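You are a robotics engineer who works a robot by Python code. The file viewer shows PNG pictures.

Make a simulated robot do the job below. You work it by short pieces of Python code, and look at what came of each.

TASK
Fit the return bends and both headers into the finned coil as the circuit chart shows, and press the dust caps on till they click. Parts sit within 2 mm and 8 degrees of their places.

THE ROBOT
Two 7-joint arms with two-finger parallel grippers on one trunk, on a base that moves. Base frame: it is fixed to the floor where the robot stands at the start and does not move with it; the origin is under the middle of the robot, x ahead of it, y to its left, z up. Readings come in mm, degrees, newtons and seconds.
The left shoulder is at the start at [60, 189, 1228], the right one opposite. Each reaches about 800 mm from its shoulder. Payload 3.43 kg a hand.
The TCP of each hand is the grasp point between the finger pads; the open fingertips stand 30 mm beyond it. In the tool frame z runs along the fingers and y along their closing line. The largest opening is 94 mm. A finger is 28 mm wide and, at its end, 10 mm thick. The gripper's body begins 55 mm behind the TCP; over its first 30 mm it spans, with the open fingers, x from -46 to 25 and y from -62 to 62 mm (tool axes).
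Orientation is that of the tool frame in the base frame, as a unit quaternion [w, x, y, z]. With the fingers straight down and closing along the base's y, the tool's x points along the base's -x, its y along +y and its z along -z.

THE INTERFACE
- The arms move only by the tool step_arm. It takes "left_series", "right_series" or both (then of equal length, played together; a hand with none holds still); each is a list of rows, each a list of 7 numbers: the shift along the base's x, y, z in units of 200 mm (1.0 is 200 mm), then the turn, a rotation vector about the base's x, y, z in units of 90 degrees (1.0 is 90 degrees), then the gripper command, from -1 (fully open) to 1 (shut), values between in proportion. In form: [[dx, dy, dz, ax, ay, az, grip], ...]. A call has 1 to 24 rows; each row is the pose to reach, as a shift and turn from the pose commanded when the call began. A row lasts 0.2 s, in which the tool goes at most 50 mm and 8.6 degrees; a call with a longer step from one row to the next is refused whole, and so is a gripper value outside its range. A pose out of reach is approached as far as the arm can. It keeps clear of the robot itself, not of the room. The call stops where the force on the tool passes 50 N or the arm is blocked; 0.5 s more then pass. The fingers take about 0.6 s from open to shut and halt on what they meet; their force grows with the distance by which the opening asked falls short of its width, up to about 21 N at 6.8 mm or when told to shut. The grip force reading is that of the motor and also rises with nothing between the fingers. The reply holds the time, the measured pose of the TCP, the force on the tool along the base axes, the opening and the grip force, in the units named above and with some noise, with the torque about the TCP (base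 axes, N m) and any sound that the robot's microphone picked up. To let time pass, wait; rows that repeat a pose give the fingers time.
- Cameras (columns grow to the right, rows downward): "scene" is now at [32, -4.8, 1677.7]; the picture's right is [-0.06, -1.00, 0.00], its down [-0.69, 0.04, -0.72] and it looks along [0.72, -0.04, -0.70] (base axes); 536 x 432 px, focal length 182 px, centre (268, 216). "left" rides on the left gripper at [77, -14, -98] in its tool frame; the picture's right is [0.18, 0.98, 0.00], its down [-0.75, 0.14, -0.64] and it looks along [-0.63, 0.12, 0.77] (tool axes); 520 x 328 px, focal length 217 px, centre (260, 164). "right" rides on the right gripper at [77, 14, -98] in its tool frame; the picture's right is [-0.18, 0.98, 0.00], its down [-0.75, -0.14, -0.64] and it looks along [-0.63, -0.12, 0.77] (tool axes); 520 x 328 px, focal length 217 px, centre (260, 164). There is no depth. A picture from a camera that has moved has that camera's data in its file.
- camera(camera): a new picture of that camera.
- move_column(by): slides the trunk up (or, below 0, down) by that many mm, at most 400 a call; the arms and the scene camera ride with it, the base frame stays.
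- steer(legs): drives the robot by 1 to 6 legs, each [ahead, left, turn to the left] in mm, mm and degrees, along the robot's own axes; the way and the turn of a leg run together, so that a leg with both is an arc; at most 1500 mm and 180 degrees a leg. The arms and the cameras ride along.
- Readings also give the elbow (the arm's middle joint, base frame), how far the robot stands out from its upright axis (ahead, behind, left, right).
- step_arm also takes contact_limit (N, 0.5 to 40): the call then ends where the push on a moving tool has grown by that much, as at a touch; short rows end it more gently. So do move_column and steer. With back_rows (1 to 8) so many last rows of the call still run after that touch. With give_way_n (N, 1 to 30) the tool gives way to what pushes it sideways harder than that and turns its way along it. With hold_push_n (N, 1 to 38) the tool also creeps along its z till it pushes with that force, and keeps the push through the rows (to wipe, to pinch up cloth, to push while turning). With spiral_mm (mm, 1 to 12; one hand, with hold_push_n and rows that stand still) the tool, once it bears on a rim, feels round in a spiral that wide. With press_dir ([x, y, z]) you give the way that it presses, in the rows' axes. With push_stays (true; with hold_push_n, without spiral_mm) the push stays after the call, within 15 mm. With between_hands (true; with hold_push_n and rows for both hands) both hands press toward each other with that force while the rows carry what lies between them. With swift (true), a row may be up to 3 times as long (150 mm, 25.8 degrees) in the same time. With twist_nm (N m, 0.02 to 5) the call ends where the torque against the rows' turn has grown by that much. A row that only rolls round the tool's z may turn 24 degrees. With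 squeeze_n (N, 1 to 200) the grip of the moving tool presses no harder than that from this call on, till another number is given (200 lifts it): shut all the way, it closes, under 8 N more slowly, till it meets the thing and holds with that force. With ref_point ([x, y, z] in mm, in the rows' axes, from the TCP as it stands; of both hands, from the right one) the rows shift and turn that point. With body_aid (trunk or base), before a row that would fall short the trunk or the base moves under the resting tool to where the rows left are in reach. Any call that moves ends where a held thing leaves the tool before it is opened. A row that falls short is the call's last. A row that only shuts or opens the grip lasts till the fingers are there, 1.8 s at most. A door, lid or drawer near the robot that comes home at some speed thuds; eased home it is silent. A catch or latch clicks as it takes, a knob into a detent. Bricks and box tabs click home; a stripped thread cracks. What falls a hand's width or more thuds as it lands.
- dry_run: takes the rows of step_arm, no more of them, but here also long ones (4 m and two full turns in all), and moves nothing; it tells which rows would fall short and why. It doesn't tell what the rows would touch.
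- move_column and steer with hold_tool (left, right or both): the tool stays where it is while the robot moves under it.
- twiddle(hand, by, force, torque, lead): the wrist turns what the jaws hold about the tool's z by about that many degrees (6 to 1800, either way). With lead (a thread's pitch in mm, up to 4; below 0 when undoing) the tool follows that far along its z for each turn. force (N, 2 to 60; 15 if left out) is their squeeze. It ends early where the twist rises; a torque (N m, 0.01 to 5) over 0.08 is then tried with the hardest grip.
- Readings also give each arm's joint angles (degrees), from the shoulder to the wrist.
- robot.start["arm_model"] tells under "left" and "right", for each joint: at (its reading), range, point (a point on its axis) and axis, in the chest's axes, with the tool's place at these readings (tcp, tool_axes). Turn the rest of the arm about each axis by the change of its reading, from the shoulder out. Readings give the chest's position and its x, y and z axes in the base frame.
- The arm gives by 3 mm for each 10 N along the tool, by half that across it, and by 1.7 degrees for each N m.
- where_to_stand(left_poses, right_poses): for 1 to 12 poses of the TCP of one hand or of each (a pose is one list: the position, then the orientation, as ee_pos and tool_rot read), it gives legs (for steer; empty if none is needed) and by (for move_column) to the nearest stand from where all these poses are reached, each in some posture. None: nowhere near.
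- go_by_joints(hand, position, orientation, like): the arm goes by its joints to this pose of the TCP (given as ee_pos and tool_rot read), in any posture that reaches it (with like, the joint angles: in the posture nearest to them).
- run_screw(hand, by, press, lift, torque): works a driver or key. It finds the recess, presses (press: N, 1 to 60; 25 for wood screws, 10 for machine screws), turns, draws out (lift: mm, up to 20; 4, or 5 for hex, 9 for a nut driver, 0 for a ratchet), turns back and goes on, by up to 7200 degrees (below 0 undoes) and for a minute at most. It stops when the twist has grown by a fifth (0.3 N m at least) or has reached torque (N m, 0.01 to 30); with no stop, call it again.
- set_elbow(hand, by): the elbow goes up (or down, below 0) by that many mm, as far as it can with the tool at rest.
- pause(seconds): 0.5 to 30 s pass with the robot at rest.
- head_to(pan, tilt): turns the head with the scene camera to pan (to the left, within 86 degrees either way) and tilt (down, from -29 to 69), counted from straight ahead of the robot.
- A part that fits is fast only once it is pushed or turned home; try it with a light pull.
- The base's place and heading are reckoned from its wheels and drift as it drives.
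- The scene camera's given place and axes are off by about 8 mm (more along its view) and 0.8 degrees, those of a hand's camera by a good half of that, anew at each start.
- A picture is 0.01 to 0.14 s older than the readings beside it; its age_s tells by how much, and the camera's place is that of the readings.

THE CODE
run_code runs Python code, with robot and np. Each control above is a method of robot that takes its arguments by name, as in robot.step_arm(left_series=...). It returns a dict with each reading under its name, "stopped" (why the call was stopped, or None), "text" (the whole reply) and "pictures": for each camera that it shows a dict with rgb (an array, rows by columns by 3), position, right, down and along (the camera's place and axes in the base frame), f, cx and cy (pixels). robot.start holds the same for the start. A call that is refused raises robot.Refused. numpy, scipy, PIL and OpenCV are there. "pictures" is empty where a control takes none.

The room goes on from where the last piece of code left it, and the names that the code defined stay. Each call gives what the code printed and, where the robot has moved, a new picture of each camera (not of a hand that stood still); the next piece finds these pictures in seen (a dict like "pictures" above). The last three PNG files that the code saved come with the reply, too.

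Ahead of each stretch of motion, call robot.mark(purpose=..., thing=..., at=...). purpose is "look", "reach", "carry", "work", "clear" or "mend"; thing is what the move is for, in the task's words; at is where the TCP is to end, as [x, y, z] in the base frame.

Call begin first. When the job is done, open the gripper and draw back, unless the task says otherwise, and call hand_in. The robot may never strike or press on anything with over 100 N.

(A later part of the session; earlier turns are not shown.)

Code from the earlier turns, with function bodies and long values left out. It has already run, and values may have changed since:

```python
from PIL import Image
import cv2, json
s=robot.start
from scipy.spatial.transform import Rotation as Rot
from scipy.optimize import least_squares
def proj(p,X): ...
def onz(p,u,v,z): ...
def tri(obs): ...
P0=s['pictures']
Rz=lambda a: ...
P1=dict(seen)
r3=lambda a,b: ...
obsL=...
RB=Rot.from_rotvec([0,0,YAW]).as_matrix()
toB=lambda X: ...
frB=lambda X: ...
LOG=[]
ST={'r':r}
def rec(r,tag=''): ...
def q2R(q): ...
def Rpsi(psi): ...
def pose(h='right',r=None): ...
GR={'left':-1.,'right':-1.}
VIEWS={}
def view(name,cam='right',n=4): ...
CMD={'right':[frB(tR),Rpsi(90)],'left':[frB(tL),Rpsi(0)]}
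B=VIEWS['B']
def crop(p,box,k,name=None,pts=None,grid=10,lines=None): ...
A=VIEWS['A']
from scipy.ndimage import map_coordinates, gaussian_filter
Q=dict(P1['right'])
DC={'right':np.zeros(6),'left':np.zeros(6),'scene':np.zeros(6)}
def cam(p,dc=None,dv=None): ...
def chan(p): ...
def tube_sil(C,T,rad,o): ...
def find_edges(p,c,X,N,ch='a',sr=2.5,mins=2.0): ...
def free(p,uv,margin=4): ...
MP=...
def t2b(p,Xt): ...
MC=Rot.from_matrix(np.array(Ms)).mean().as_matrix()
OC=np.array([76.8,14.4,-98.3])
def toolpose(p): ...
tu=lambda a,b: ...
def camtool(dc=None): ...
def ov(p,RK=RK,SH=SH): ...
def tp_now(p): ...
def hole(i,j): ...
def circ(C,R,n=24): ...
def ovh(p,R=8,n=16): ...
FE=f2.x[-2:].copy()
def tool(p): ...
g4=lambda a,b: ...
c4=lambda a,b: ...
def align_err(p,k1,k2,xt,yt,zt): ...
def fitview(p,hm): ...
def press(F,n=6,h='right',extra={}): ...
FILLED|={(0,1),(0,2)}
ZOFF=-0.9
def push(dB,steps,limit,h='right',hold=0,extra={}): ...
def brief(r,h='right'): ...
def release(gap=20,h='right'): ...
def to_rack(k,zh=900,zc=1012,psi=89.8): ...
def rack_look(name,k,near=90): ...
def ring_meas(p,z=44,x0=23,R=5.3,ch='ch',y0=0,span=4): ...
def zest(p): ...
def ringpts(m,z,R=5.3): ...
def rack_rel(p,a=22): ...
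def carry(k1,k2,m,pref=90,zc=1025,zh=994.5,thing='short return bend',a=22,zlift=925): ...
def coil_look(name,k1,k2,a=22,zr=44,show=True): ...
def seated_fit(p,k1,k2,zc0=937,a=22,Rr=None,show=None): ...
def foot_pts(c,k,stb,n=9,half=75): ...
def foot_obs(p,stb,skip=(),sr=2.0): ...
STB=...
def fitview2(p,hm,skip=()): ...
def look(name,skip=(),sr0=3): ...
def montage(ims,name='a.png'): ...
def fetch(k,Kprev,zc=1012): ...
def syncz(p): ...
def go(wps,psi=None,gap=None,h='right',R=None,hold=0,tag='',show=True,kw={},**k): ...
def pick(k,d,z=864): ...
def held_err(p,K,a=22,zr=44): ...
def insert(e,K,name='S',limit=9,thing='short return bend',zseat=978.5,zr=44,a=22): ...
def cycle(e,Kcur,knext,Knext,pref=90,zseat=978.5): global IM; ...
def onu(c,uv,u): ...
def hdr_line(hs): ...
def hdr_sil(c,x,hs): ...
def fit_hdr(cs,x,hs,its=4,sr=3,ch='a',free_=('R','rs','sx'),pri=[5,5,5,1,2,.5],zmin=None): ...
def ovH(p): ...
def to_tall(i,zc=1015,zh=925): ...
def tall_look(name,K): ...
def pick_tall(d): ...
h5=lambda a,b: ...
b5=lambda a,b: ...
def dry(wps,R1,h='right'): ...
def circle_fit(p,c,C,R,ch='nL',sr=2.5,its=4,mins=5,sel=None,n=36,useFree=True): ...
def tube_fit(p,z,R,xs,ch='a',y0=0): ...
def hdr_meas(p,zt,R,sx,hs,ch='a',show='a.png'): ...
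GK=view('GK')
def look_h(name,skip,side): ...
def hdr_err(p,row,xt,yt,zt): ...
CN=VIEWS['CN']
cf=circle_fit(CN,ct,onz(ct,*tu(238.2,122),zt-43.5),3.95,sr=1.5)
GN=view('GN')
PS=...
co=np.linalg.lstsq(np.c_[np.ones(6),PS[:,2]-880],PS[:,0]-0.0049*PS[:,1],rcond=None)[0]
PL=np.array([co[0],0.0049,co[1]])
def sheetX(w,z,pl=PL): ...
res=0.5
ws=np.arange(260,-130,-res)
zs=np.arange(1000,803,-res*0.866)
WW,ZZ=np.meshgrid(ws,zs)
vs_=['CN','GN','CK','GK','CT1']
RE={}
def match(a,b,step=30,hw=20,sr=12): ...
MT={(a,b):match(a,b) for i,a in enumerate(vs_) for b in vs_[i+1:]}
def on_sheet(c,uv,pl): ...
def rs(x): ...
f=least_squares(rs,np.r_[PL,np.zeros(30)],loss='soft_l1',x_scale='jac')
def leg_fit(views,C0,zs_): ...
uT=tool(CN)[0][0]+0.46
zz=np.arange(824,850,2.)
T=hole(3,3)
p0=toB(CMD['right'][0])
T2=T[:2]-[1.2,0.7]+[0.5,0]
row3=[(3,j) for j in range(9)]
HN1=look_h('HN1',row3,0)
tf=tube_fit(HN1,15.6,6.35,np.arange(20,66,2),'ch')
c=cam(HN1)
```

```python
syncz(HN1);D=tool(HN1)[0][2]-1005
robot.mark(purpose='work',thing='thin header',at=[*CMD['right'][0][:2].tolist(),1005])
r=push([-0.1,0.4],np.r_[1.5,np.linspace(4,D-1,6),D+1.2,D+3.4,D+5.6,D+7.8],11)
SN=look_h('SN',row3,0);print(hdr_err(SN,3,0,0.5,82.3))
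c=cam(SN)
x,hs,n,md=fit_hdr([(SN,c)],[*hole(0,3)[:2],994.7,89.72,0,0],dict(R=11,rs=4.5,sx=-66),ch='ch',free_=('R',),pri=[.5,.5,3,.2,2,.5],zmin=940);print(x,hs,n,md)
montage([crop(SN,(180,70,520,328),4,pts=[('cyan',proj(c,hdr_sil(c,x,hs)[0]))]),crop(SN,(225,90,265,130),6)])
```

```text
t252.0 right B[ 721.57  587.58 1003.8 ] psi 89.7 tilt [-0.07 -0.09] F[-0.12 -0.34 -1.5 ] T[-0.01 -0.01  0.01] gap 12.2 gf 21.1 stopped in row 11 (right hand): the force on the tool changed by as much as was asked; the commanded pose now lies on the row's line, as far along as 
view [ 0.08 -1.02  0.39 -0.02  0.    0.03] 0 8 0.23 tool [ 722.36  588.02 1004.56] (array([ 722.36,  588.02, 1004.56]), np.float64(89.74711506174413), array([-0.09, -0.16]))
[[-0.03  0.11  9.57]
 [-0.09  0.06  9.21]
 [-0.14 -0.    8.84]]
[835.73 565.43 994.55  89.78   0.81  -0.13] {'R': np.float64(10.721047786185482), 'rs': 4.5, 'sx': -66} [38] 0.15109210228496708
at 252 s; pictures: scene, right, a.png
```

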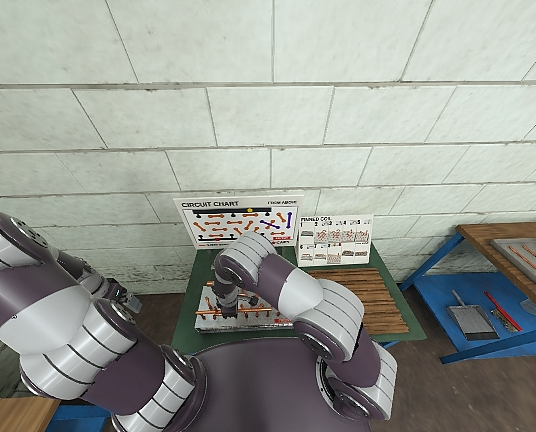

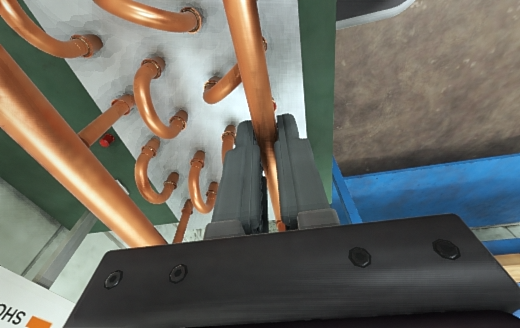

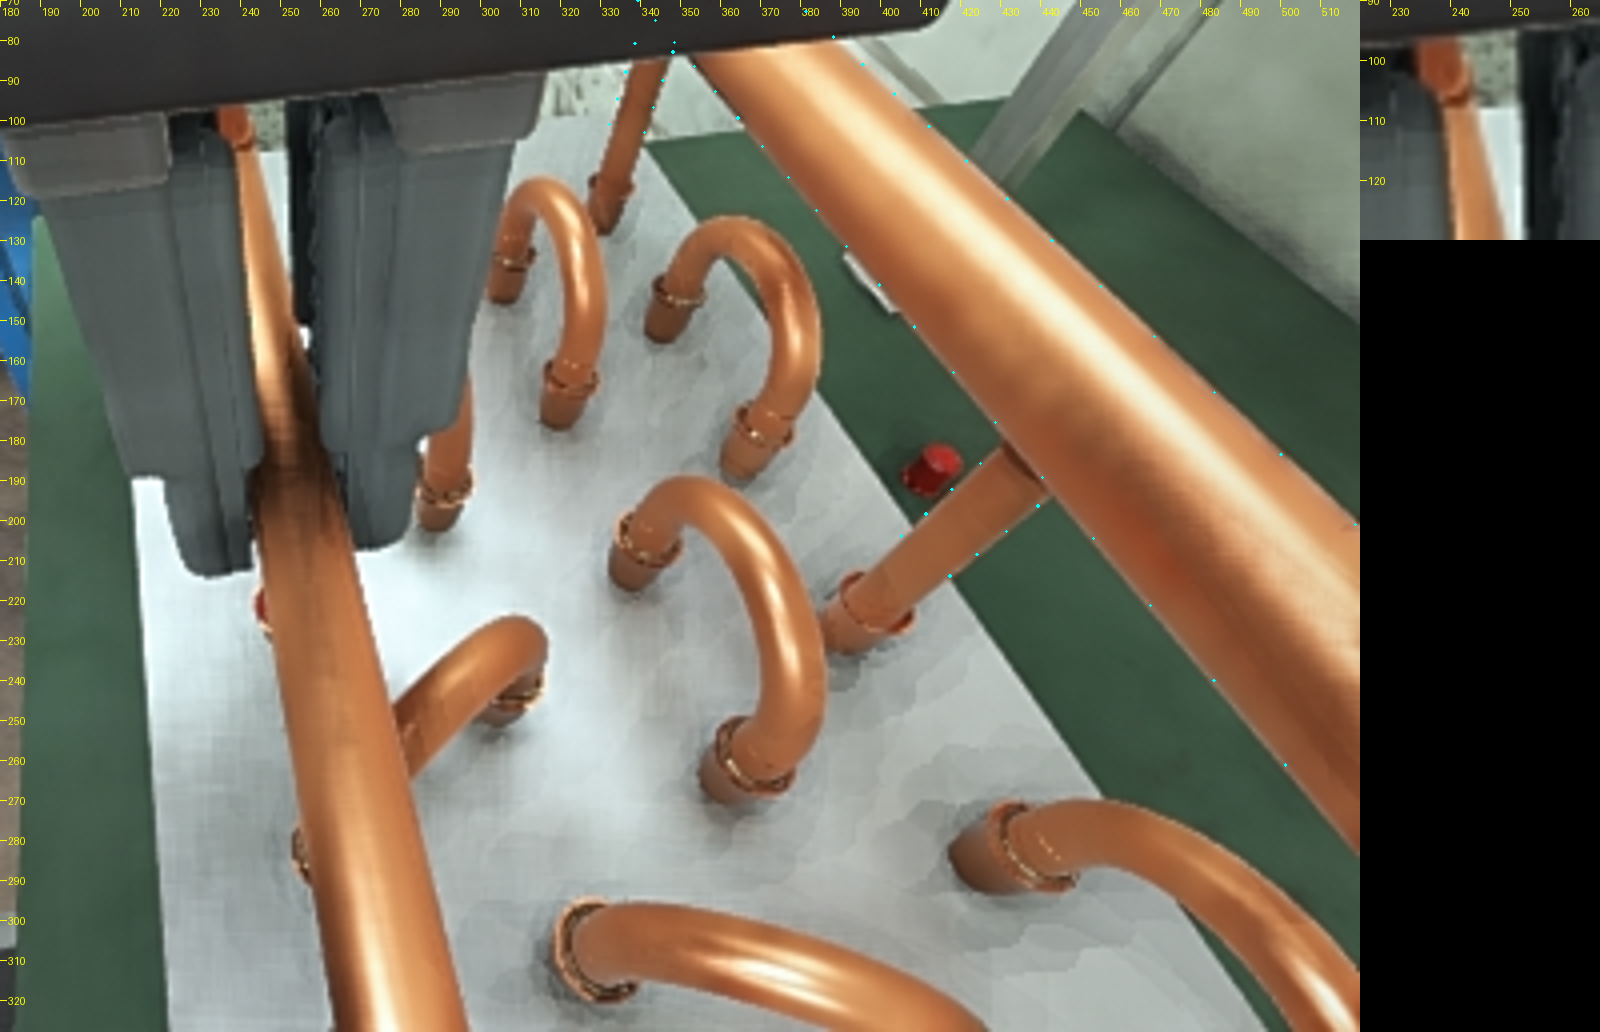

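```python
FILLED.update({(3,0),(3,3),(3,6)});CMD['right'][0][2]=tool(SN)[0][2]-ZOFF-0.3
def cap_hull(c,x,n=40):
    """x: u,w,z0,z1,R0,R1 -> outline points and normals"""
    X0,N=circ(np.array([x[0],x[1],x[2]]),x[4],n);X1,_=circ(np.array([x[0],x[1],x[3]]),x[5],n)
    d=c['position']-np.array([x[0],x[1],x[3]]);s=N@d/np.hypot(*d[:2])
    return np.r_[X0,X1],np.r_[N,N],np.r_[s>0.15,s<-0.15]
def fit_cap(views,x,ch,its=5,fix=None):
    x=np.array(x,float);xp=x.copy()
    for it in range(its):
        obs=[]
        for v in views:
            p=VIEWS[v];c=cam(p);chan(p)
            if ch=='b' and 'b' not in p: p['b']=gaussian_filter(cv2.cvtColor(p['rgb'].astype(np.float32)/255,cv2.COLOR_RGB2Lab)[...,2],0.4)
            X,N,vis=cap_hull(c,x);e,nn,ok,g=find_edges(p,c,X,N,ch,sr=3.5 if it<2 else 1.75,mins=4);ok&=vis&free(p,e);obs.append((c,ok,e,nn))
        f=least_squares(lambda y:np.concatenate([((proj(c,cap_hull(c,y)[0])-e)*nn).sum(1)[ok]/.3 for c,ok,e,nn in obs]+[(y-xp)/(fix if fix is not None else 10)]),x,loss='soft_l1');x=f.x
    return x,[int(o[1].sum()) for o in obs],np.median(np.abs(f.fun))*.3
print(tri([(cam(VIEWS['H1']),*tu(60+1193/4,90+533/4)),(cam(VIEWS['H7']),*tu(320+98/11,125+272/11)),(cam(SN),*tu(180+941/4,70+461/4))]))
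X=tri([(cam(VIEWS['H1']),*tu(60+1193/4,90+533/4)),(cam(VIEWS['H7']),*tu(320+98/11,125+272/11)),(cam(SN),*tu(180+941/4,70+461/4))])[0]
vs=['H1','H2','H3','H8','S3','H9','H04','H13','HK1','SK','SN','A','H07']
RC=fit_cap(vs,[X[0],X[1],802,X[2],7,6.5],'a');print(RC)
ims=[]
for v in('H3','S3','SN','H07','H11' if 'H11' in VIEWS else 'H15'):
    p=VIEWS[v];c=cam(p);Xh,N,vis=cap_hull(c,RC[0]);a,b=(np.array([520,328])-proj(c,Xh).mean(0)).astype(int)
    if 15<a<505 and 15<b<313: ims.append(crop(p,(a-15,b-15,a+15,b+15),12,pts=[('cyan',proj(c,Xh[vis]))],grid=0))
montage(ims)
AL=VIEWS['AL'];crop(AL,(230,200,450,328),6,'b.png')
```

```text
(array([981.13, 649.47, 816.03]), [array([-0.3, -0.2]), array([-0. , -0.3]), array([0.1, 0.4])])
(array([982.29, 649.5 , 799.3 , 816.21,   6.86,   6.29]), [36, 36, 36, 36, 36, 36, 36, 36, 36, 36, 38, 36, 36], np.float64(0.12701637265358676))
at 252 s; pictures: a.png, b.png
```

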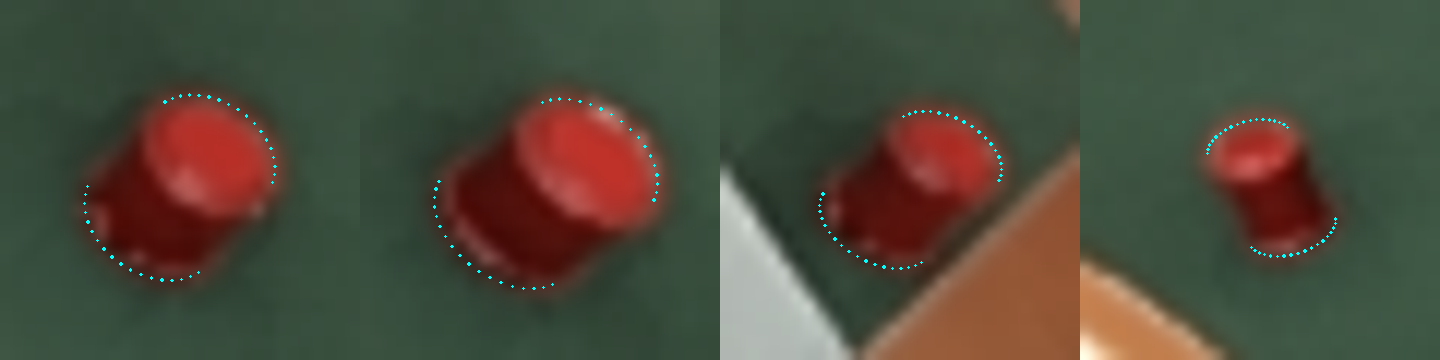

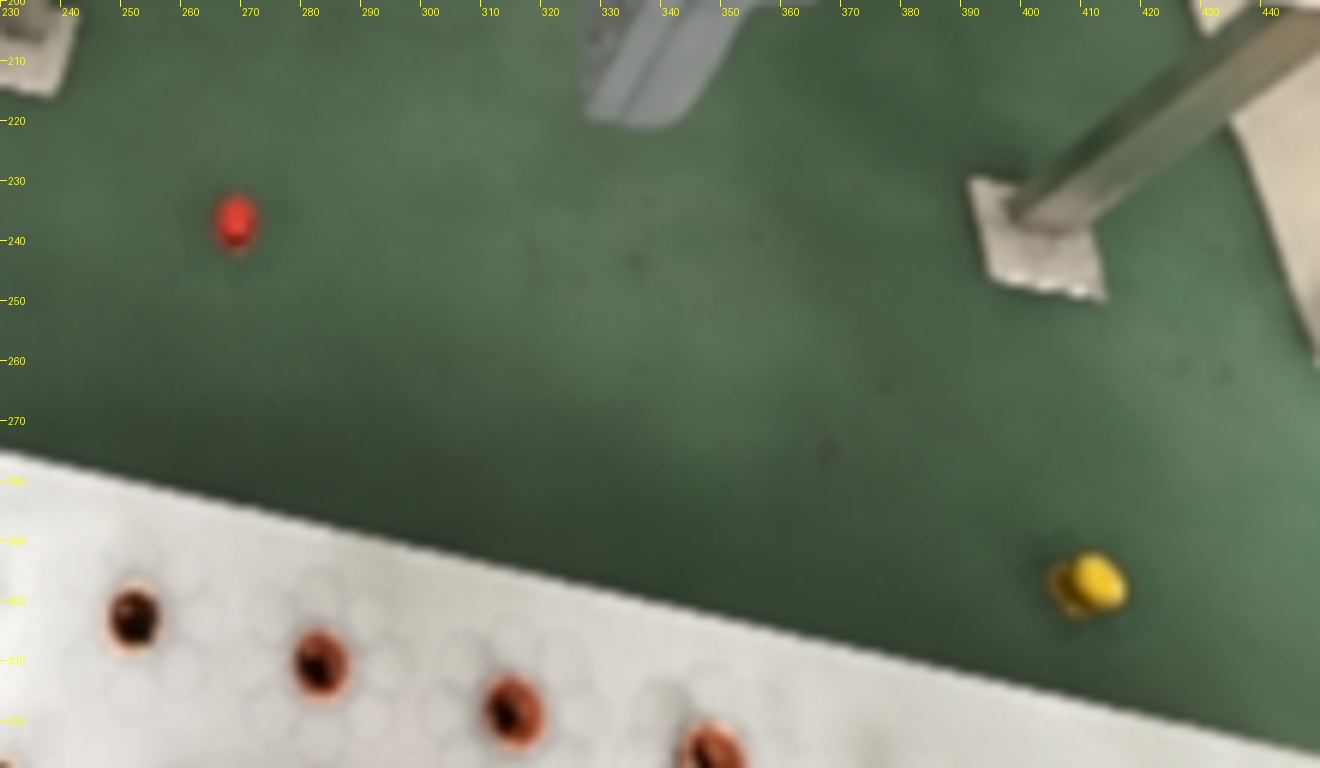

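```python
for tag,q in LOG:
    if 'stands out' not in q: continue
    x,y,hd=q['robot x, y, heading'];a=np.radians(hd);p_,R_q=pose('right',q);d=Rz(-a)@(p_[:2]-[x,y]);M=RB.T@R_q.as_matrix();psi=np.degrees(np.arctan2(-M[1,0],-M[0,0]))
    key=(round(psi/15)*15,round(q['right_finger_gap']/12))
    ST.setdefault('ext',{}).setdefault(key,[]).append((q['stands out'][0]-d[0],q['stands out'][3]+d[1],d[0],d[1]))
for k,v in ST.pop('ext').items():
    v=np.array(v);a=v[v[:,2]>300];b=v[v[:,3]<-250];print(k,'ahead',np.median(a[:,0]) if len(a) else None,'right',np.median(b[:,1]) if len(b) else None)
ct=camtool();print('body edge',onz(ct,*tu(63,114),-55),onz(ct,*tu(415,77),-55))
crop(VIEWS['HT1'],(330,0,520,260),5,'a.png');crop(VIEWS['ST1'],(330,0,520,260),5,'b.png');crop(VIEWS['H04'],(330,0,520,260),5,'c.png')
```

```text
(0, 8) ahead 171.3764680534894 right None
(90, 2) ahead 54.27151050055747 right 104.58527598058313
(90, 1) ahead 54.041479063676434 right 105.01990928546701
(30, 1) ahead 52.92435289489262 right None
(30, 2) ahead 53.29589216487284 right None
(150, 1) ahead 84.03638461813114 right None
(150, 2) ahead 83.77082160245004 right None
(60, 1) ahead 54.28553516609591 right None
(60, 2) ahead 54.45617661883102 right None
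(0, 1) ahead 47.198112657378516 right None
(0, 2) ahead 46.53708617729694 right None
(90, 3) ahead 54.183958559913435 right 104.71975494755645
body edge [ 23.15  47.59 -55.  ] [ 23.84 -47.47 -55.  ]
at 252 s; pictures: a.png, b.png, c.png
```

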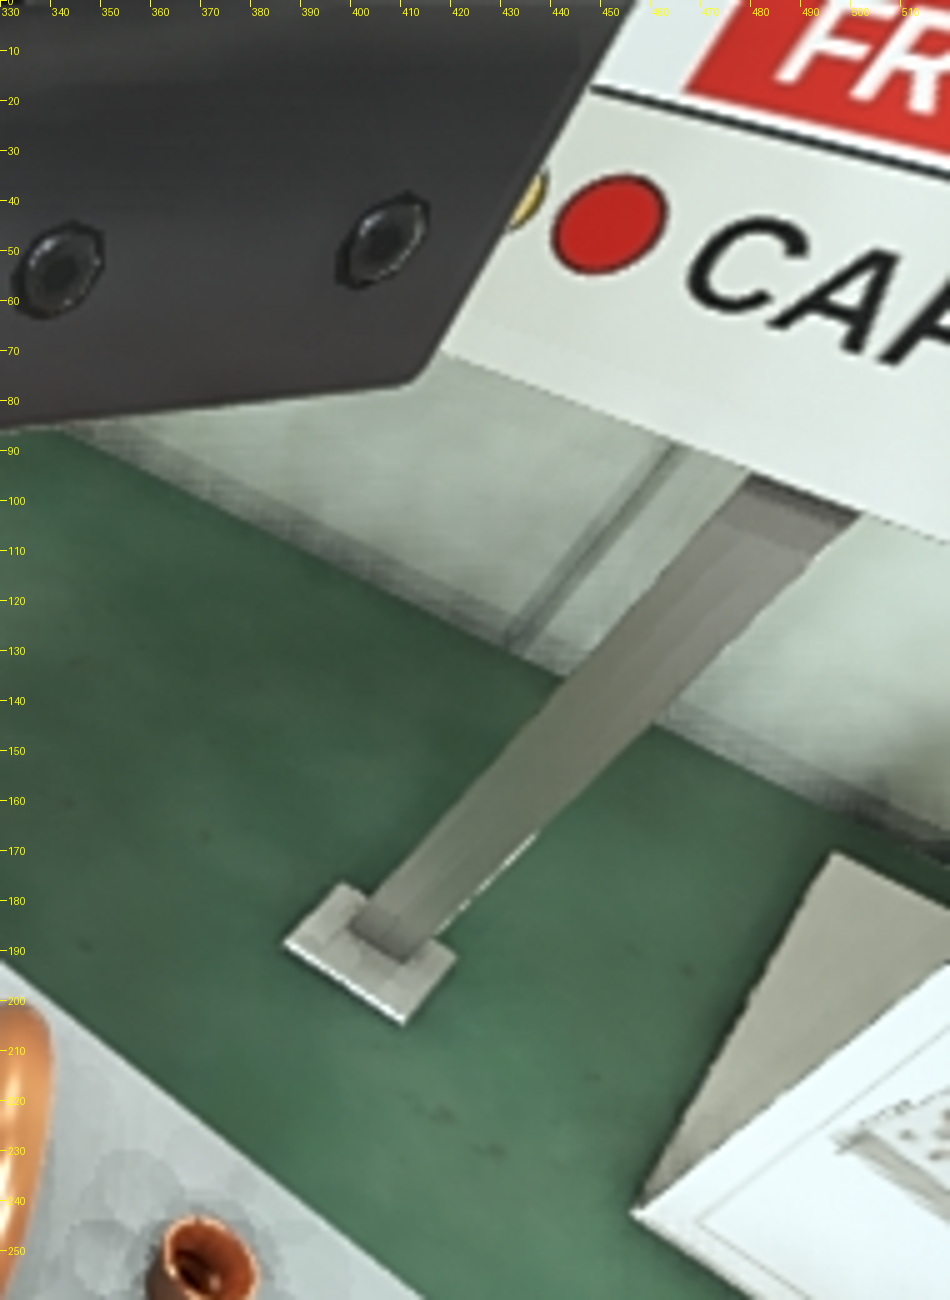

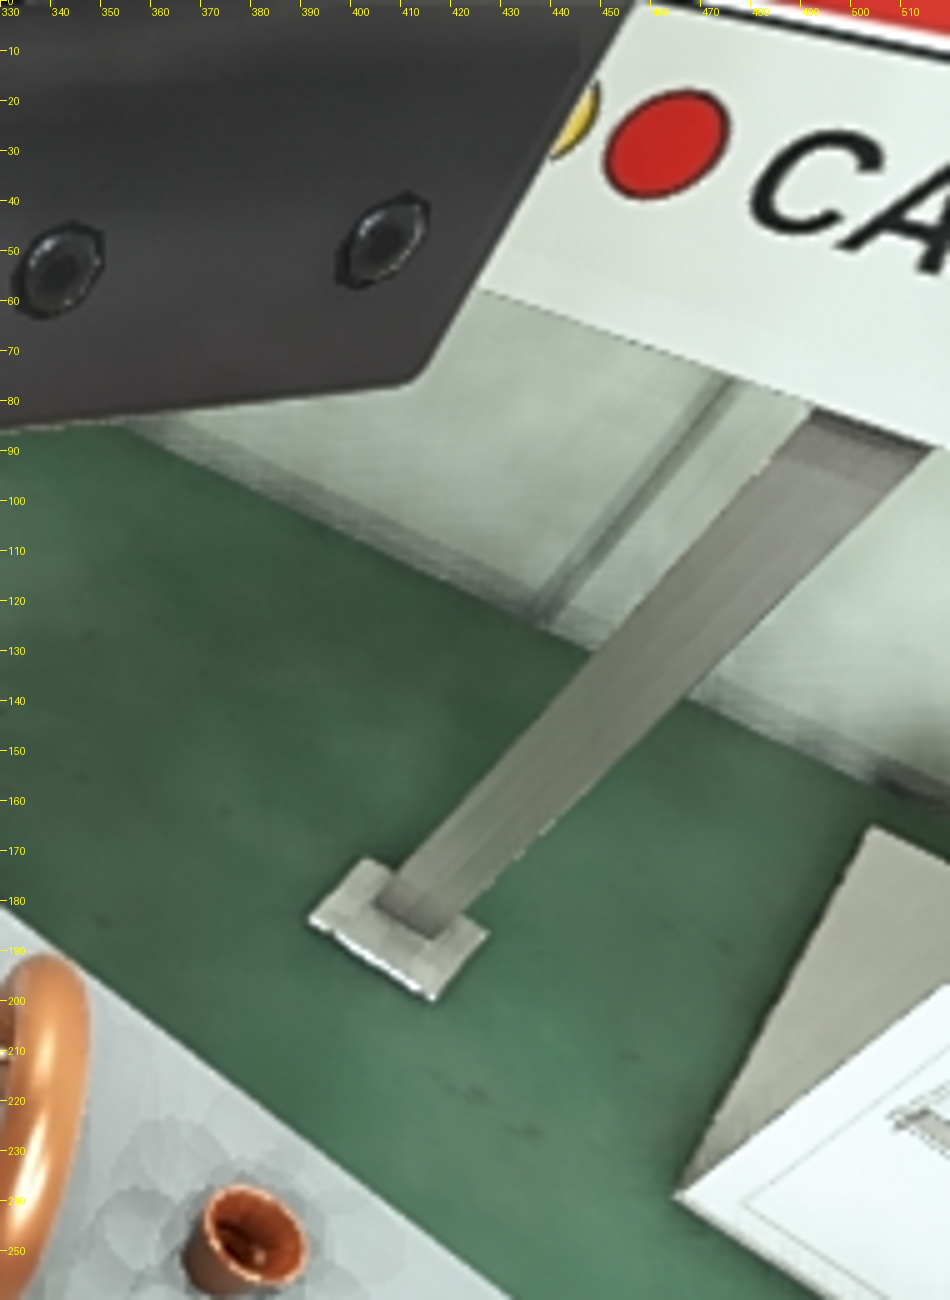

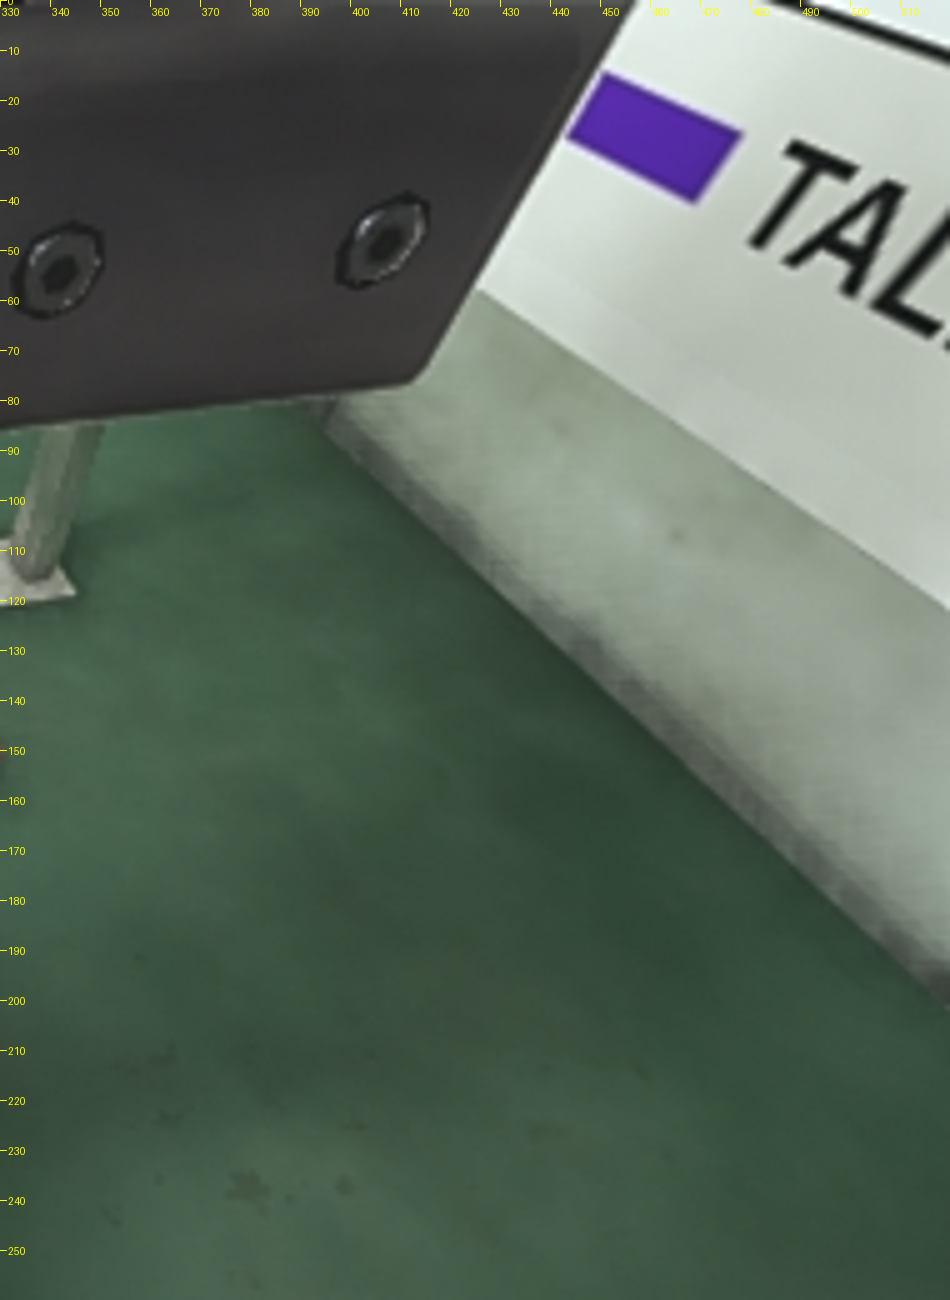

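```python
def blob(p,test,box=None):
    lab=cv2.cvtColor(p['rgb'].astype(np.float32)/255,cv2.COLOR_RGB2Lab);m=test(lab).astype(np.uint8)
    n,l,st,ce=cv2.connectedComponentsWithStats(m);k=1+np.argmax(st[1:,4]);return ce[k]+.5,st[k]
purple=lambda l:(l[...,1]>25)&(l[...,2]<-30)
ob=[]
for v in('H04','S04','HK1'):
    ce,st=blob(VIEWS[v],purple);print(v,ce,st);ob.append((cam(VIEWS[v]),*ce))
Xp,e_=tri(ob);print(Xp,e_)
c=cam(VIEWS['H04']);print('bottom edge',onu(c,b5(480,290),Xp[0]),onu(c,b5(940,605),Xp[0]))
c=cam(VIEWS['HT1']);print('bottom edge',onu(c,b5(445,352),Xp[0]),'foot corners',[onz(c,*b5(*q),803).round(0) for q in((283,943),(403,1025),(456,958))],'post top',onu(c,b5(750,472),Xp[0]+5),onu(c,b5(860,515),Xp[0]+5))
print('plate edge',onz(c,*b5(5,965),915.4),onz(c,*b5(420,1295),915.4))
c=cam(VIEWS['H1']);print('left post foot',[onz(c,*tu(60+a/4,90+b/4),803).round(0) for a,b in((1140,268),(1183,343),(1266,328))])
# left camera
QL=dict(P1['left']);QL['cam']='left';QL['gap']=94;QL['dv']=Q['dv'].copy();VIEWS['QL']=QL
crop(VIEWS['AL'],(140,130,380,240),6,'a.png')
crop(VIEWS['BL'],(330,130,520,328),6,'b.png')
```

```text
H04 [ 59.37 300.57] [ 43 288  33  25 445]
S04 [ 44.58 321.06] [ 27 310  37  18 450]
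HK1 [ 25.11 223.79] [  4 208  41  31 556]
[1035.79  596.15 1011.45] [array([-0.5, -0.7]), array([1. , 0.5]), array([-0.4,  0.2])]
bottom edge [1035.79  612.45  978.86] [1035.79  511.81  978.61]
bottom edge [1035.79  424.72  978.89] foot corners [array([1020.,  372.,  803.]), array([1019.,  331.,  803.]), array([1057.,  331.,  803.])] post top [1040.79  361.29  975.78] [1040.79  341.57  975.52]
plate edge [865.72 403.23 915.4 ] [865.55 317.7  915.4 ]
left post foot [array([1023.,  772.,  803.]), array([1023.,  731.,  803.]), array([1060.,  732.,  803.])]
at 252 s; pictures: a.png, b.png
```

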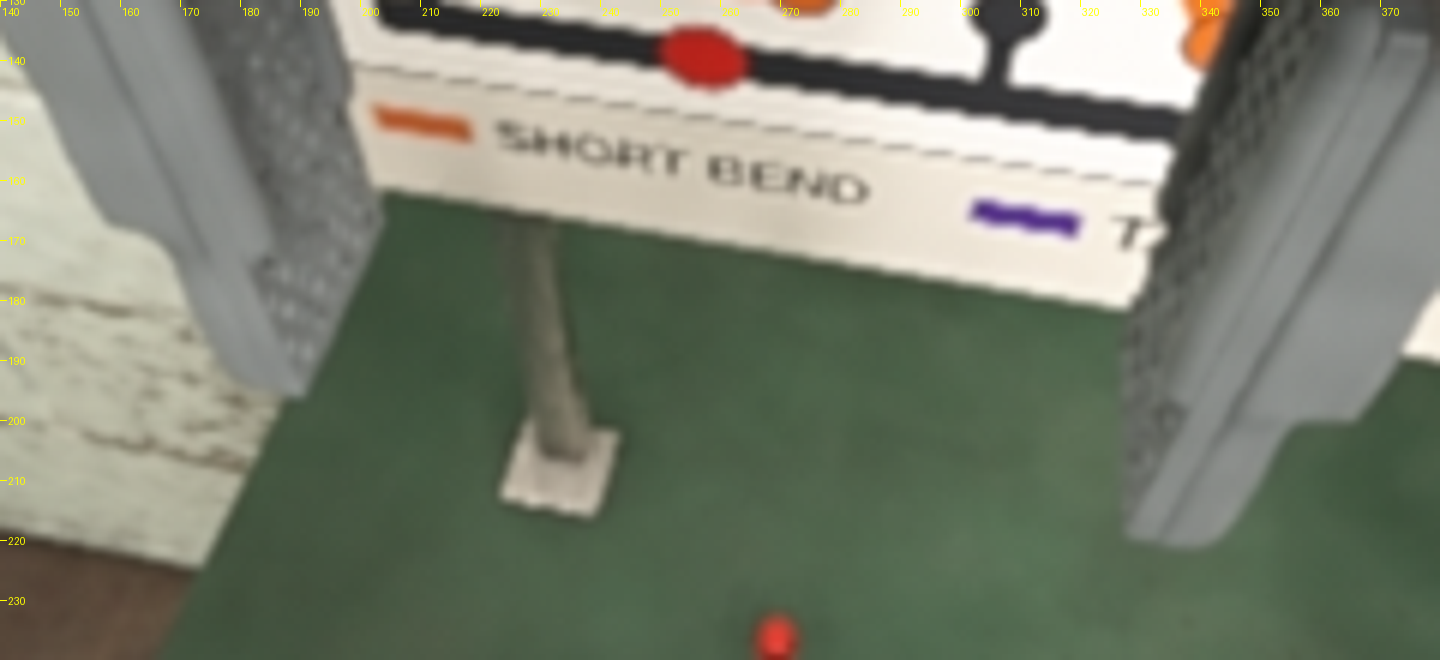

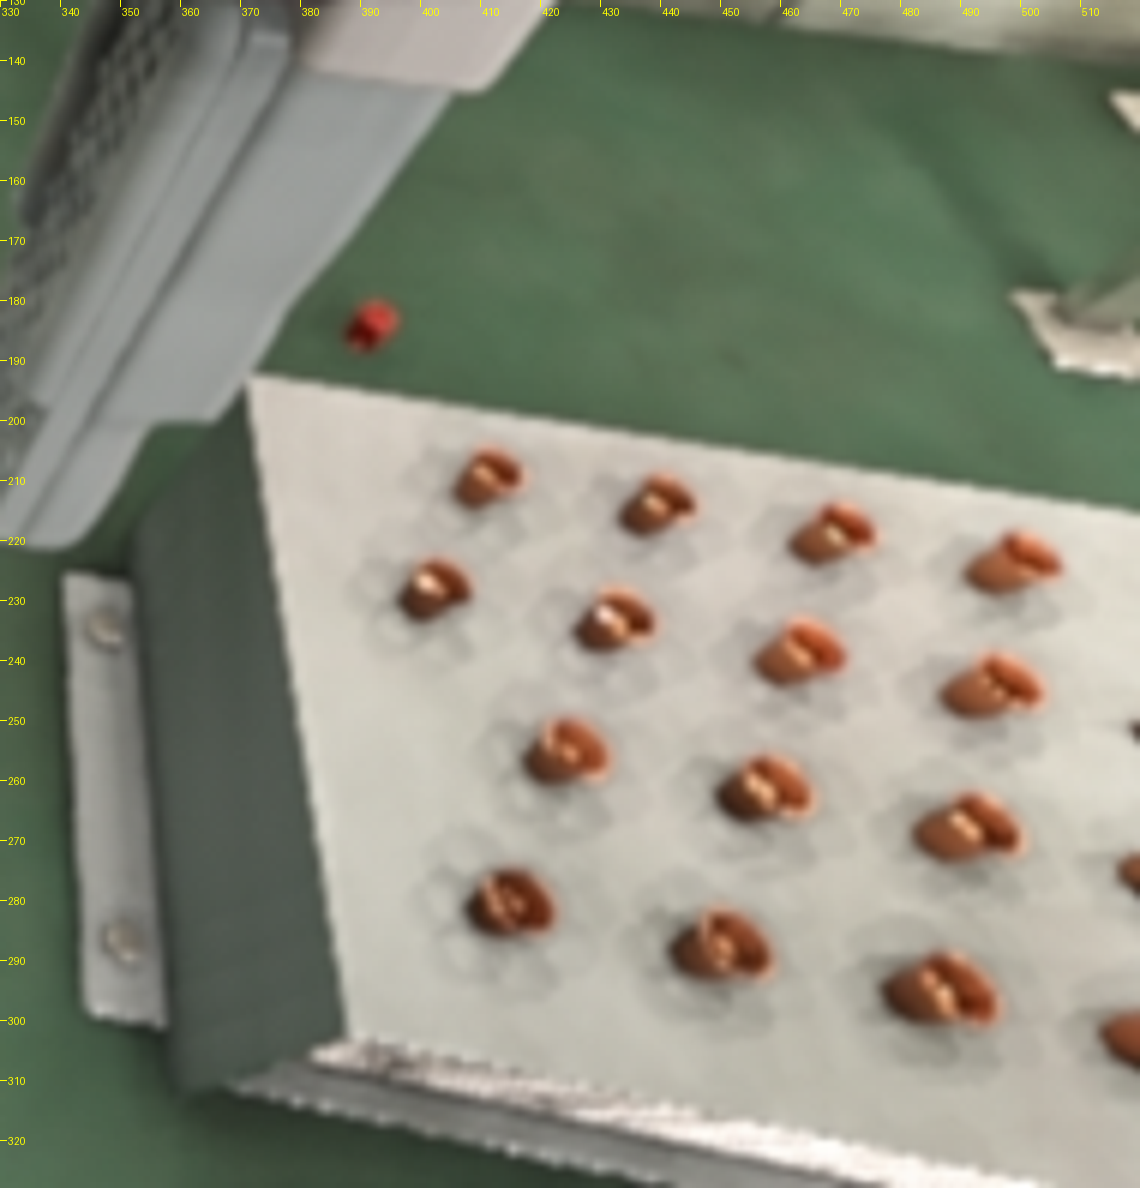

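```python
Ms=[]
for p_,q_ in((P0['left'],s['left_tool_rot']),(VIEWS['AL'],None),(VIEWS['BL'],None)):
    Rt=q2R(q_) if q_ else p_['Rt'];Ms.append(Rt.as_matrix().T@np.stack([p_['right'],p_['down'],p_['along']],1))
MCL=np.diag([1,-1,1])@MC@np.diag([-1,1,1]);print(np.round(MCL.T,3),np.round(Rot.from_matrix(np.array(Ms)).mean().as_matrix().T,3))
OCL=OC*[1,-1,1]
def camtoolL(dc=None):
    dc=DC['left'] if dc is None else dc
    M=MCL@Rot.from_rotvec(np.radians(dc[3:6])).as_matrix()
    return dict(position=OCL+MCL@dc[:3],right=M[:,0],down=M[:,1],along=M[:,2],f=217.3,cx=260.,cy=164.)
def toolL(p):
    c=cam(p);ct=camtoolL();M=np.stack([c['right'],c['down'],c['along']],1)@np.stack([ct['right'],ct['down'],ct['along']],1).T
    return c['position']-M@ct['position'],M
FOL=[(93.8,1,1,tu(190.3,196.0)),(93.8,1,-1,tu(327.7,219.5)),(93.8,-1,1,tu(203.8,166)),(93.8,-1,-1,tu(327.0,187))]
a6=lambda a,b:tu(230+a/6,200+b/6);b6=lambda a,b:tu(330+a/6,130+b/6);c6=lambda a,b:tu(140+a/6,130+b/6)
RCx=RC[0];redmid=np.array([RCx[0],RCx[1],808.])
OL={'QL':[(hole(*k),r3(*v),.3) for k,v in obsL.items()]+[(redmid,r3(806,571),.4)],
'AL':[(hole(0,1),a6(135,618),.3),(hole(0,2),a6(322,663),.3),(hole(0,3),a6(515,710),.3),(redmid,a6(237,223),.3),(Xp,c6(1025,218),.4),(np.array([1023,772,803.]),c6(499,497),.8),(np.array([1023,731,803.]),c6(597,516),.8),(np.array([1020,372,803.]),a6(990,280),.8),(np.array([1019,331,803.]),a6(1106,299),.8)],
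'BL':[(redmid,b6(372,326),.3),(hole(0,0),b6(497,467),.5),(hole(0,1),b6(670,495),.5),(hole(1,0),b6(444,581),.5),(hole(1,1),b6(627,612),.5),(hole(2,0),b6(576,746),.5),(hole(3,0),b6(521,899),.5),(hole(3,1),b6(736,940),.5),(hole(3,2),b6(960,987),.5)]}
lv=list(OL)
def rs(x):
    dc=x[:6];o=[]
    for v,d in zip(lv,x[6:].reshape(-1,6)):
        d0=Q['dv'] if v=='QL' else np.zeros(6);c=cam(VIEWS[v],dc,d+d0)
        for X,uv,sg in OL[v]: o+=list((proj(c,X)-uv)/sg)
        o+=list(d/[.8,.8,.8,.07,.07,.07])
    c=camtoolL(dc)
    for g,sx,sy,uv in FOL: o+=list((proj(c,[sx*FE[1],sy*(g/2+FE[0]),30])-uv)/.5)
    return np.r_[o,dc/[4,4,8,.5,.5,.5]]
f=least_squares(rs,np.zeros(24),loss='soft_l1');DC['left']=f.x[:6].copy()
print(f.x[:6],np.sqrt(np.diag(np.linalg.inv(f.jac.T@f.jac)))[:6],np.std(f.fun),camtoolL()['position'],f.fun[-14:-6]*.5);print(f.x[6:].reshape(-1,6))
for v,d in zip(lv,f.x[6:].reshape(-1,6)): VIEWS[v]['dv']=d+(Q['dv'] if v=='QL' else 0)
YC=onz(cam(VIEWS['AL']),*a6(1101,581),816.2);print('yellow',YC,onz(cam(QL),*r3(1263,728),816.2))
print(ST['r']['left_joint angles'],toB(ST['r']['left_ee_pos']),toB(ST['r']['chest position']))
```

```text
[[ 0.18  0.98 -0.  ]
 [-0.75  0.14 -0.64]
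 [-0.63  0.12  0.77]] [[ 0.18  0.98 -0.  ]
 [-0.75  0.14 -0.64]
 [-0.63  0.12  0.77]]
[ 0.42 -3.52 -9.01 -0.26 -0.11 -0.19] [0.34 0.43 0.51 0.11 0.09 0.08] 0.5757692300989001 [  85.21  -15.55 -102.95] [-0.19 -0.2   0.04 -0.18 -0.05 -1.23 -0.24  0.83]
[[ 0.6   1.71  1.16 -0.   -0.02 -0.01]
 [-0.03  0.4   0.27  0.    0.   -0.01]
 [ 0.23  0.61 -0.13  0.04 -0.01  0.03]]
yellow [920.21 363.11 816.2 ] [922.94 363.35 816.2 ]
[50.7, 24.8, 2.6, 122.3, 0.1, 30.0, -51.3] [ 697.16  931.69 1150.5 ] [ 431.04  477.52 1304.2 ]
at 252 s; pictures: none, as the robot has not moved
```

```python
def Rtp(psi,th): return Rpsi(psi)*Rot.from_rotvec([0,-np.radians(th),0])
RY=Rtp(130,10);MY=RB.T@RY.as_matrix();print(MY)
YC=np.array([921,363.2,808.5]);GY=YC-MY@[-2,0,26.7];print(GY)
dry([[722,588,1085],[GY[0],GY[1],1060],[GY[0],GY[1],890],GY,[GY[0],GY[1],1090],[840,495,1090],[840,495,1055]],RY)
p0=toB(CMD['right'][0])
robot.mark(purpose='clear',thing='thin header',at=[*CMD['right'][0][:2].tolist(),1088])
release(24)
robot.mark(purpose='reach',thing='yellow dust cap',at=frB(GY).tolist())
r=go([[p0[0],p0[1],1092],[GY[0]-3,GY[1],1085],[GY[0]-1,GY[1]-0.3,885]],R=RY,gap=30,blend=[25,55],rspan=(0.2,0.72),gspan=(0.3,0.6),vmax=38)
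CY=view('CY');print(tp_now(CY))
c=cam(CY);xy=[921,363.2,799.5,816.2,6.9,6.3];Xh,N,vis=cap_hull(c,xy)
crop(CY,(120,90,400,328),4,'a.png',pts=[('cyan',proj(c,Xh[vis]))])
```

```text
[[ 0.63 -0.77 -0.11]
 [-0.75 -0.64  0.13]
 [-0.17  0.   -0.98]]
[925.25 358.14 834.45]
every row is in reach
t257.3 right B[923.66 357.5  885.  ] psi 130.1 tilt [-6.27  7.23] F[-0.29 -0.07  0.2 ] T[ 0.04 -0.03 -0.05] gap 29.9 gf 0.1
(array([923.59, 358.59, 885.03]), np.float64(130.0340065118298), array([-6.36,  7.29]))
at 257 s; pictures: scene, right, a.png
```

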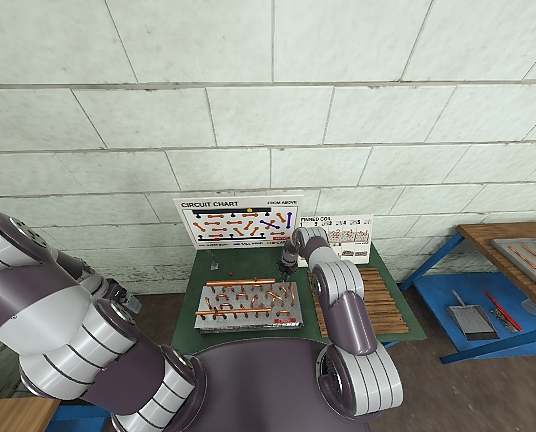

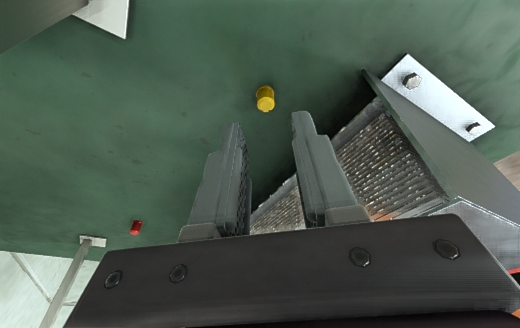

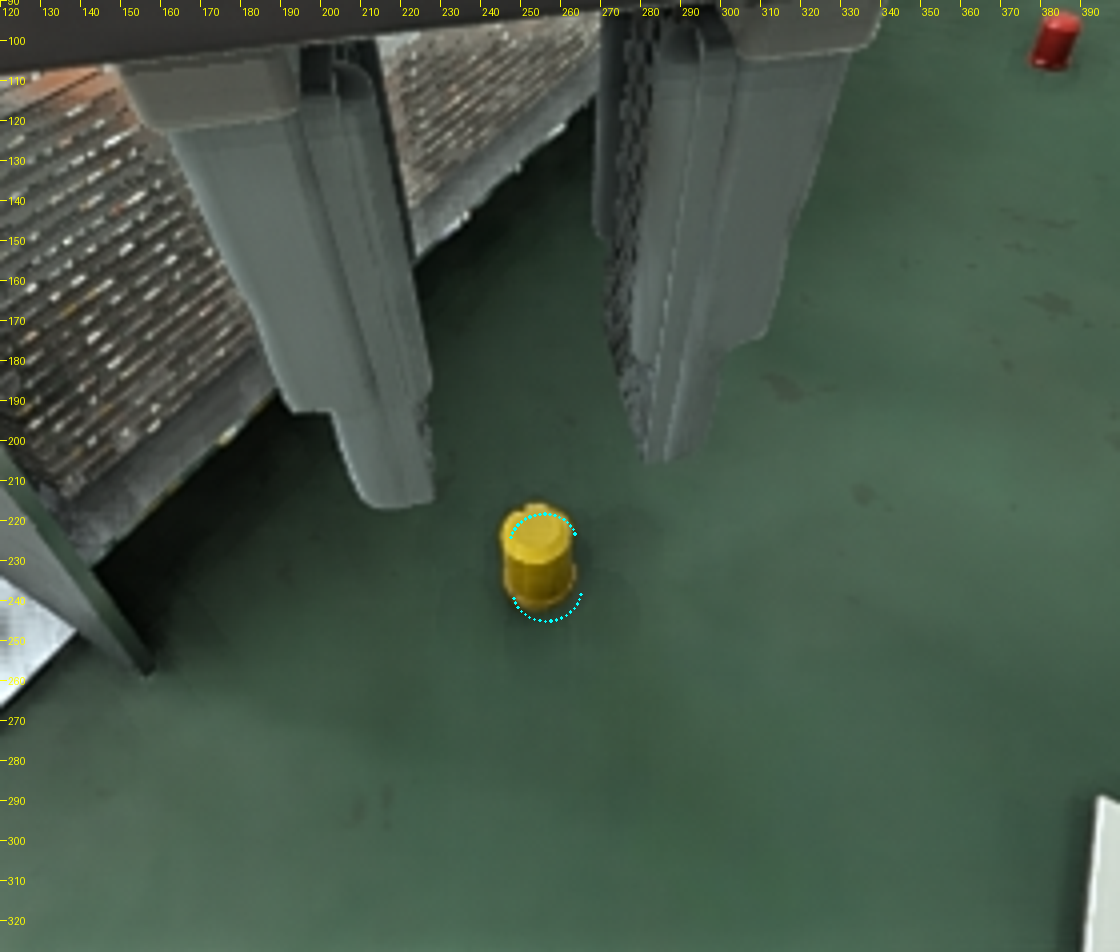

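```python
x0=onz(c,*tu(254,223),816.2);print(x0)
YF=fit_cap(['CY'],[x0[0],x0[1],799.7,816.2,6.9,6.3],'b',fix=np.array([10,10,.05,.3,1,1]));print(YF)
print('side plate corner',onz(c,*tu(157,258),800),'red top',onz(c,*tu(384.5,95.5),816.2),onz(c,*tu(382.5,105),800))
Xh,N,vis=cap_hull(c,YF[0]);crop(CY,(234,205,274,250),20,'a.png',pts=[('cyan',proj(c,Xh[vis]))])
```

```text
[918.63 364.5  816.2 ]
(array([918.51, 364.49, 799.71, 815.64,   7.14,   6.75]), [36], np.float64(0.10132223803108795))
side plate corner [862.83 312.27 800.  ] red top [979.32 648.01 816.2 ] [981.21 650.94 800.  ]
at 257 s; pictures: a.png
```

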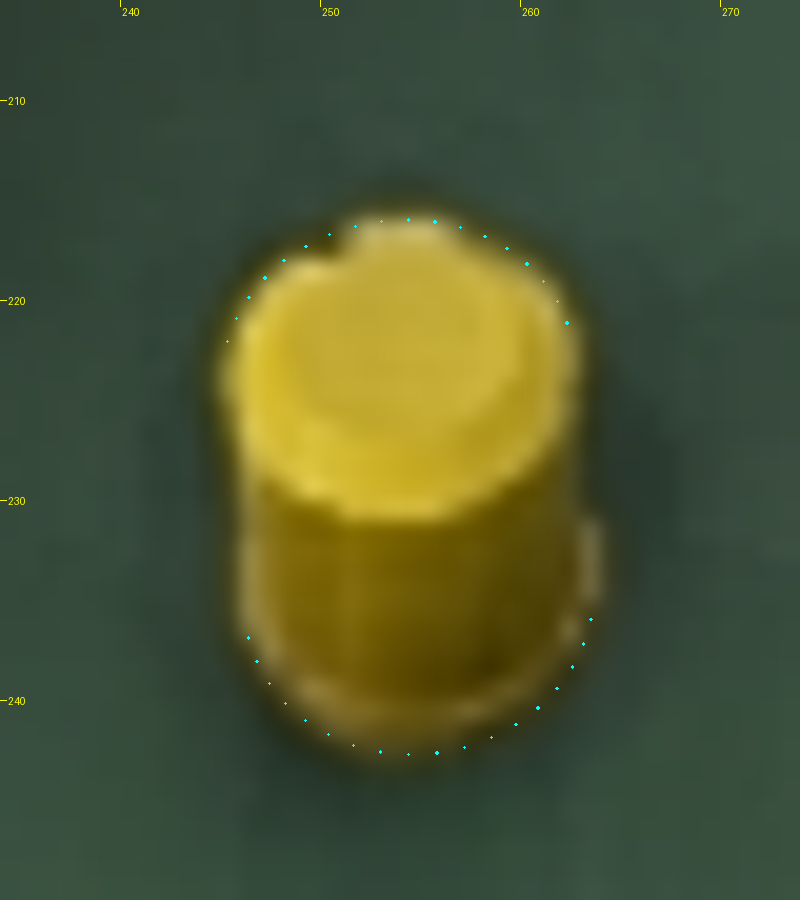

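```python
p0=toB(CMD['right'][0]);o=toolpose(CY)[0];M=toolpose(CY)[1]
rel=np.r_[YF[0][:2],808.5]-np.r_[o[:2],834.5];print('cap in tool at the grasp',rel@M)
dy=(rel@M)[1];d=M[:,1]*dy
r=go([[p0[0]+d[0],p0[1]+d[1],834.8]],n=10,kw=dict(contact_limit=6))
assert not r['stopped']
r=rec(robot.step_arm(right_series=[[0,0,0,0,0,0,1.]]));GR['right']=1.;brief(r)
GYv=view('GY');print(tp_now(GYv))
crop(GYv,(210,140,300,240),10,'a.png')
```

```text
cap in tool at the grasp [-3.29  0.01 26.94]
t259.9 right B[924.17 357.52 834.6 ] psi 130.1 tilt [-6.27  7.23] F[-0.26  0.25  0.2 ] T[-0.02 -0.01  0.01] gap 29.9 gf 0.0
t260.4 right B[924.03 357.28 834.7 ] psi 130.1 tilt [-6.38  7.27] F[-0.39 -0.09  0.3 ] T[0.02 0.   0.01] gap 12.3 gf 20.7 right_mean force: [-0.01, 0.01, 0.26]
(array([925.45, 359.06, 835.01]), np.float64(130.10830956323593), array([-6.41,  7.31]))
at 260 s; pictures: scene, right, a.png
```

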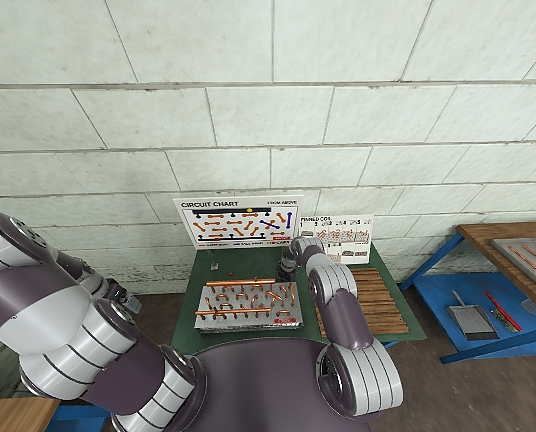

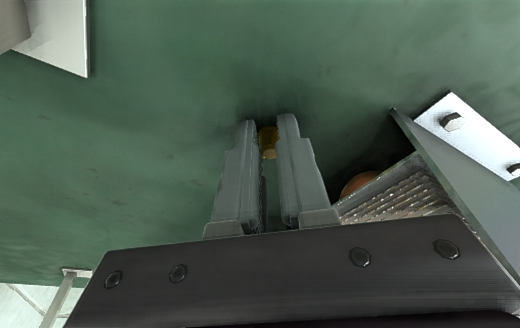

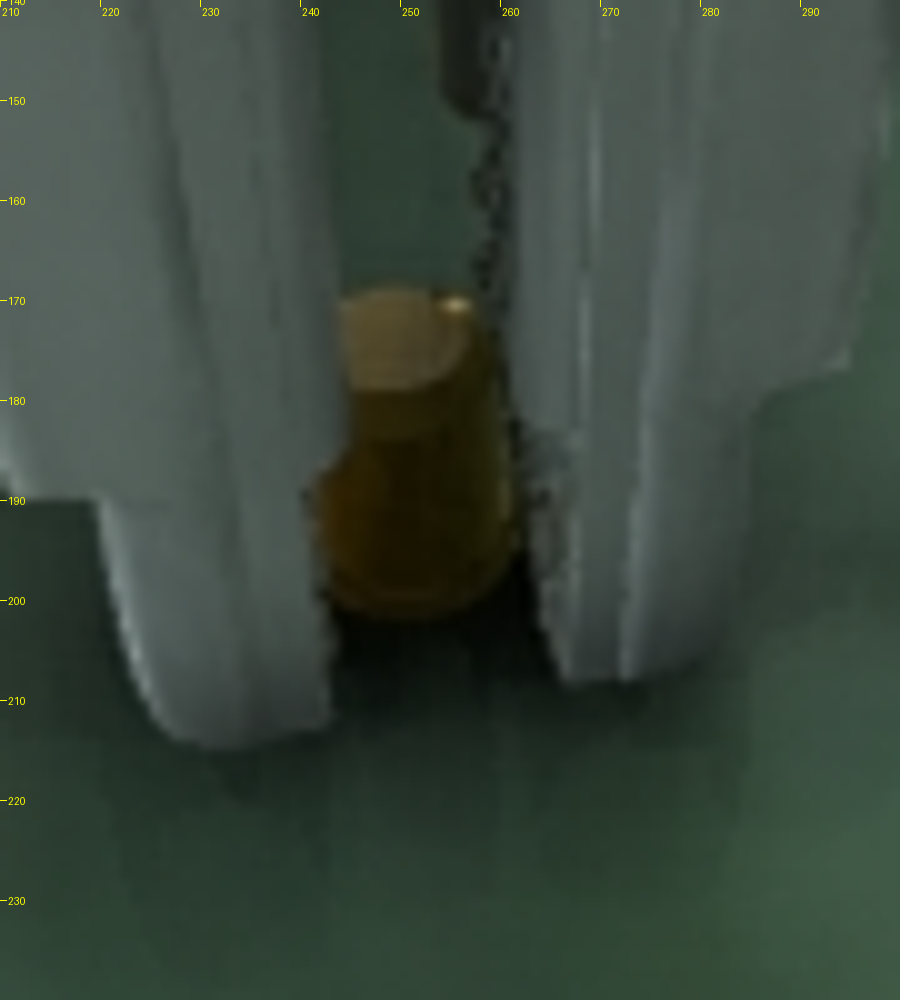

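```python
STK=(hole(0,4)+hole(0,5))/2;STK[2]=1037.4
p0=toB(CMD['right'][0]);T=STK[:2]+[5.1,-5.9]-[1.2,0.6]
robot.mark(purpose='carry',thing='yellow dust cap',at=frB([T[0],T[1],1072]).tolist())
r=go([[p0[0],p0[1],1100],[T[0],T[1],1100],[T[0],T[1],1088]],blend=[70,25],vmax=36)
HY=view('HY',n=8);print(fitview2(HY,{}),tp_now(HY))
c=cam(HY)
crop(HY,(100,90,420,328),4,'a.png',pts=[('cyan',proj(c,circ(STK,4.76)[0]))]+[('lime',proj(c,foot_pts(c,k,STB)[0][ok])) for k,ok,_,_ in foot_obs(HY,STB)])
crop(HY,(220,155,290,255),10,'b.png')
```

```text
t263.7 right B[ 840.92  493.96 1087.  ] psi 129.9 tilt [-6.37  7.28] F[-0.21  0.46 -0.5 ] T[0.02 0.   0.02] gap 12.3 gf 21.8
(array([ 0.32, -0.01,  0.4 ,  0.02, -0.04,  0.  ]), 0, 10, 0.31) (array([ 841.26,  493.88, 1087.71]), np.float64(130.035669867928), array([-6.4 ,  7.25]))
at 264 s; pictures: scene, right, a.png, b.png
```

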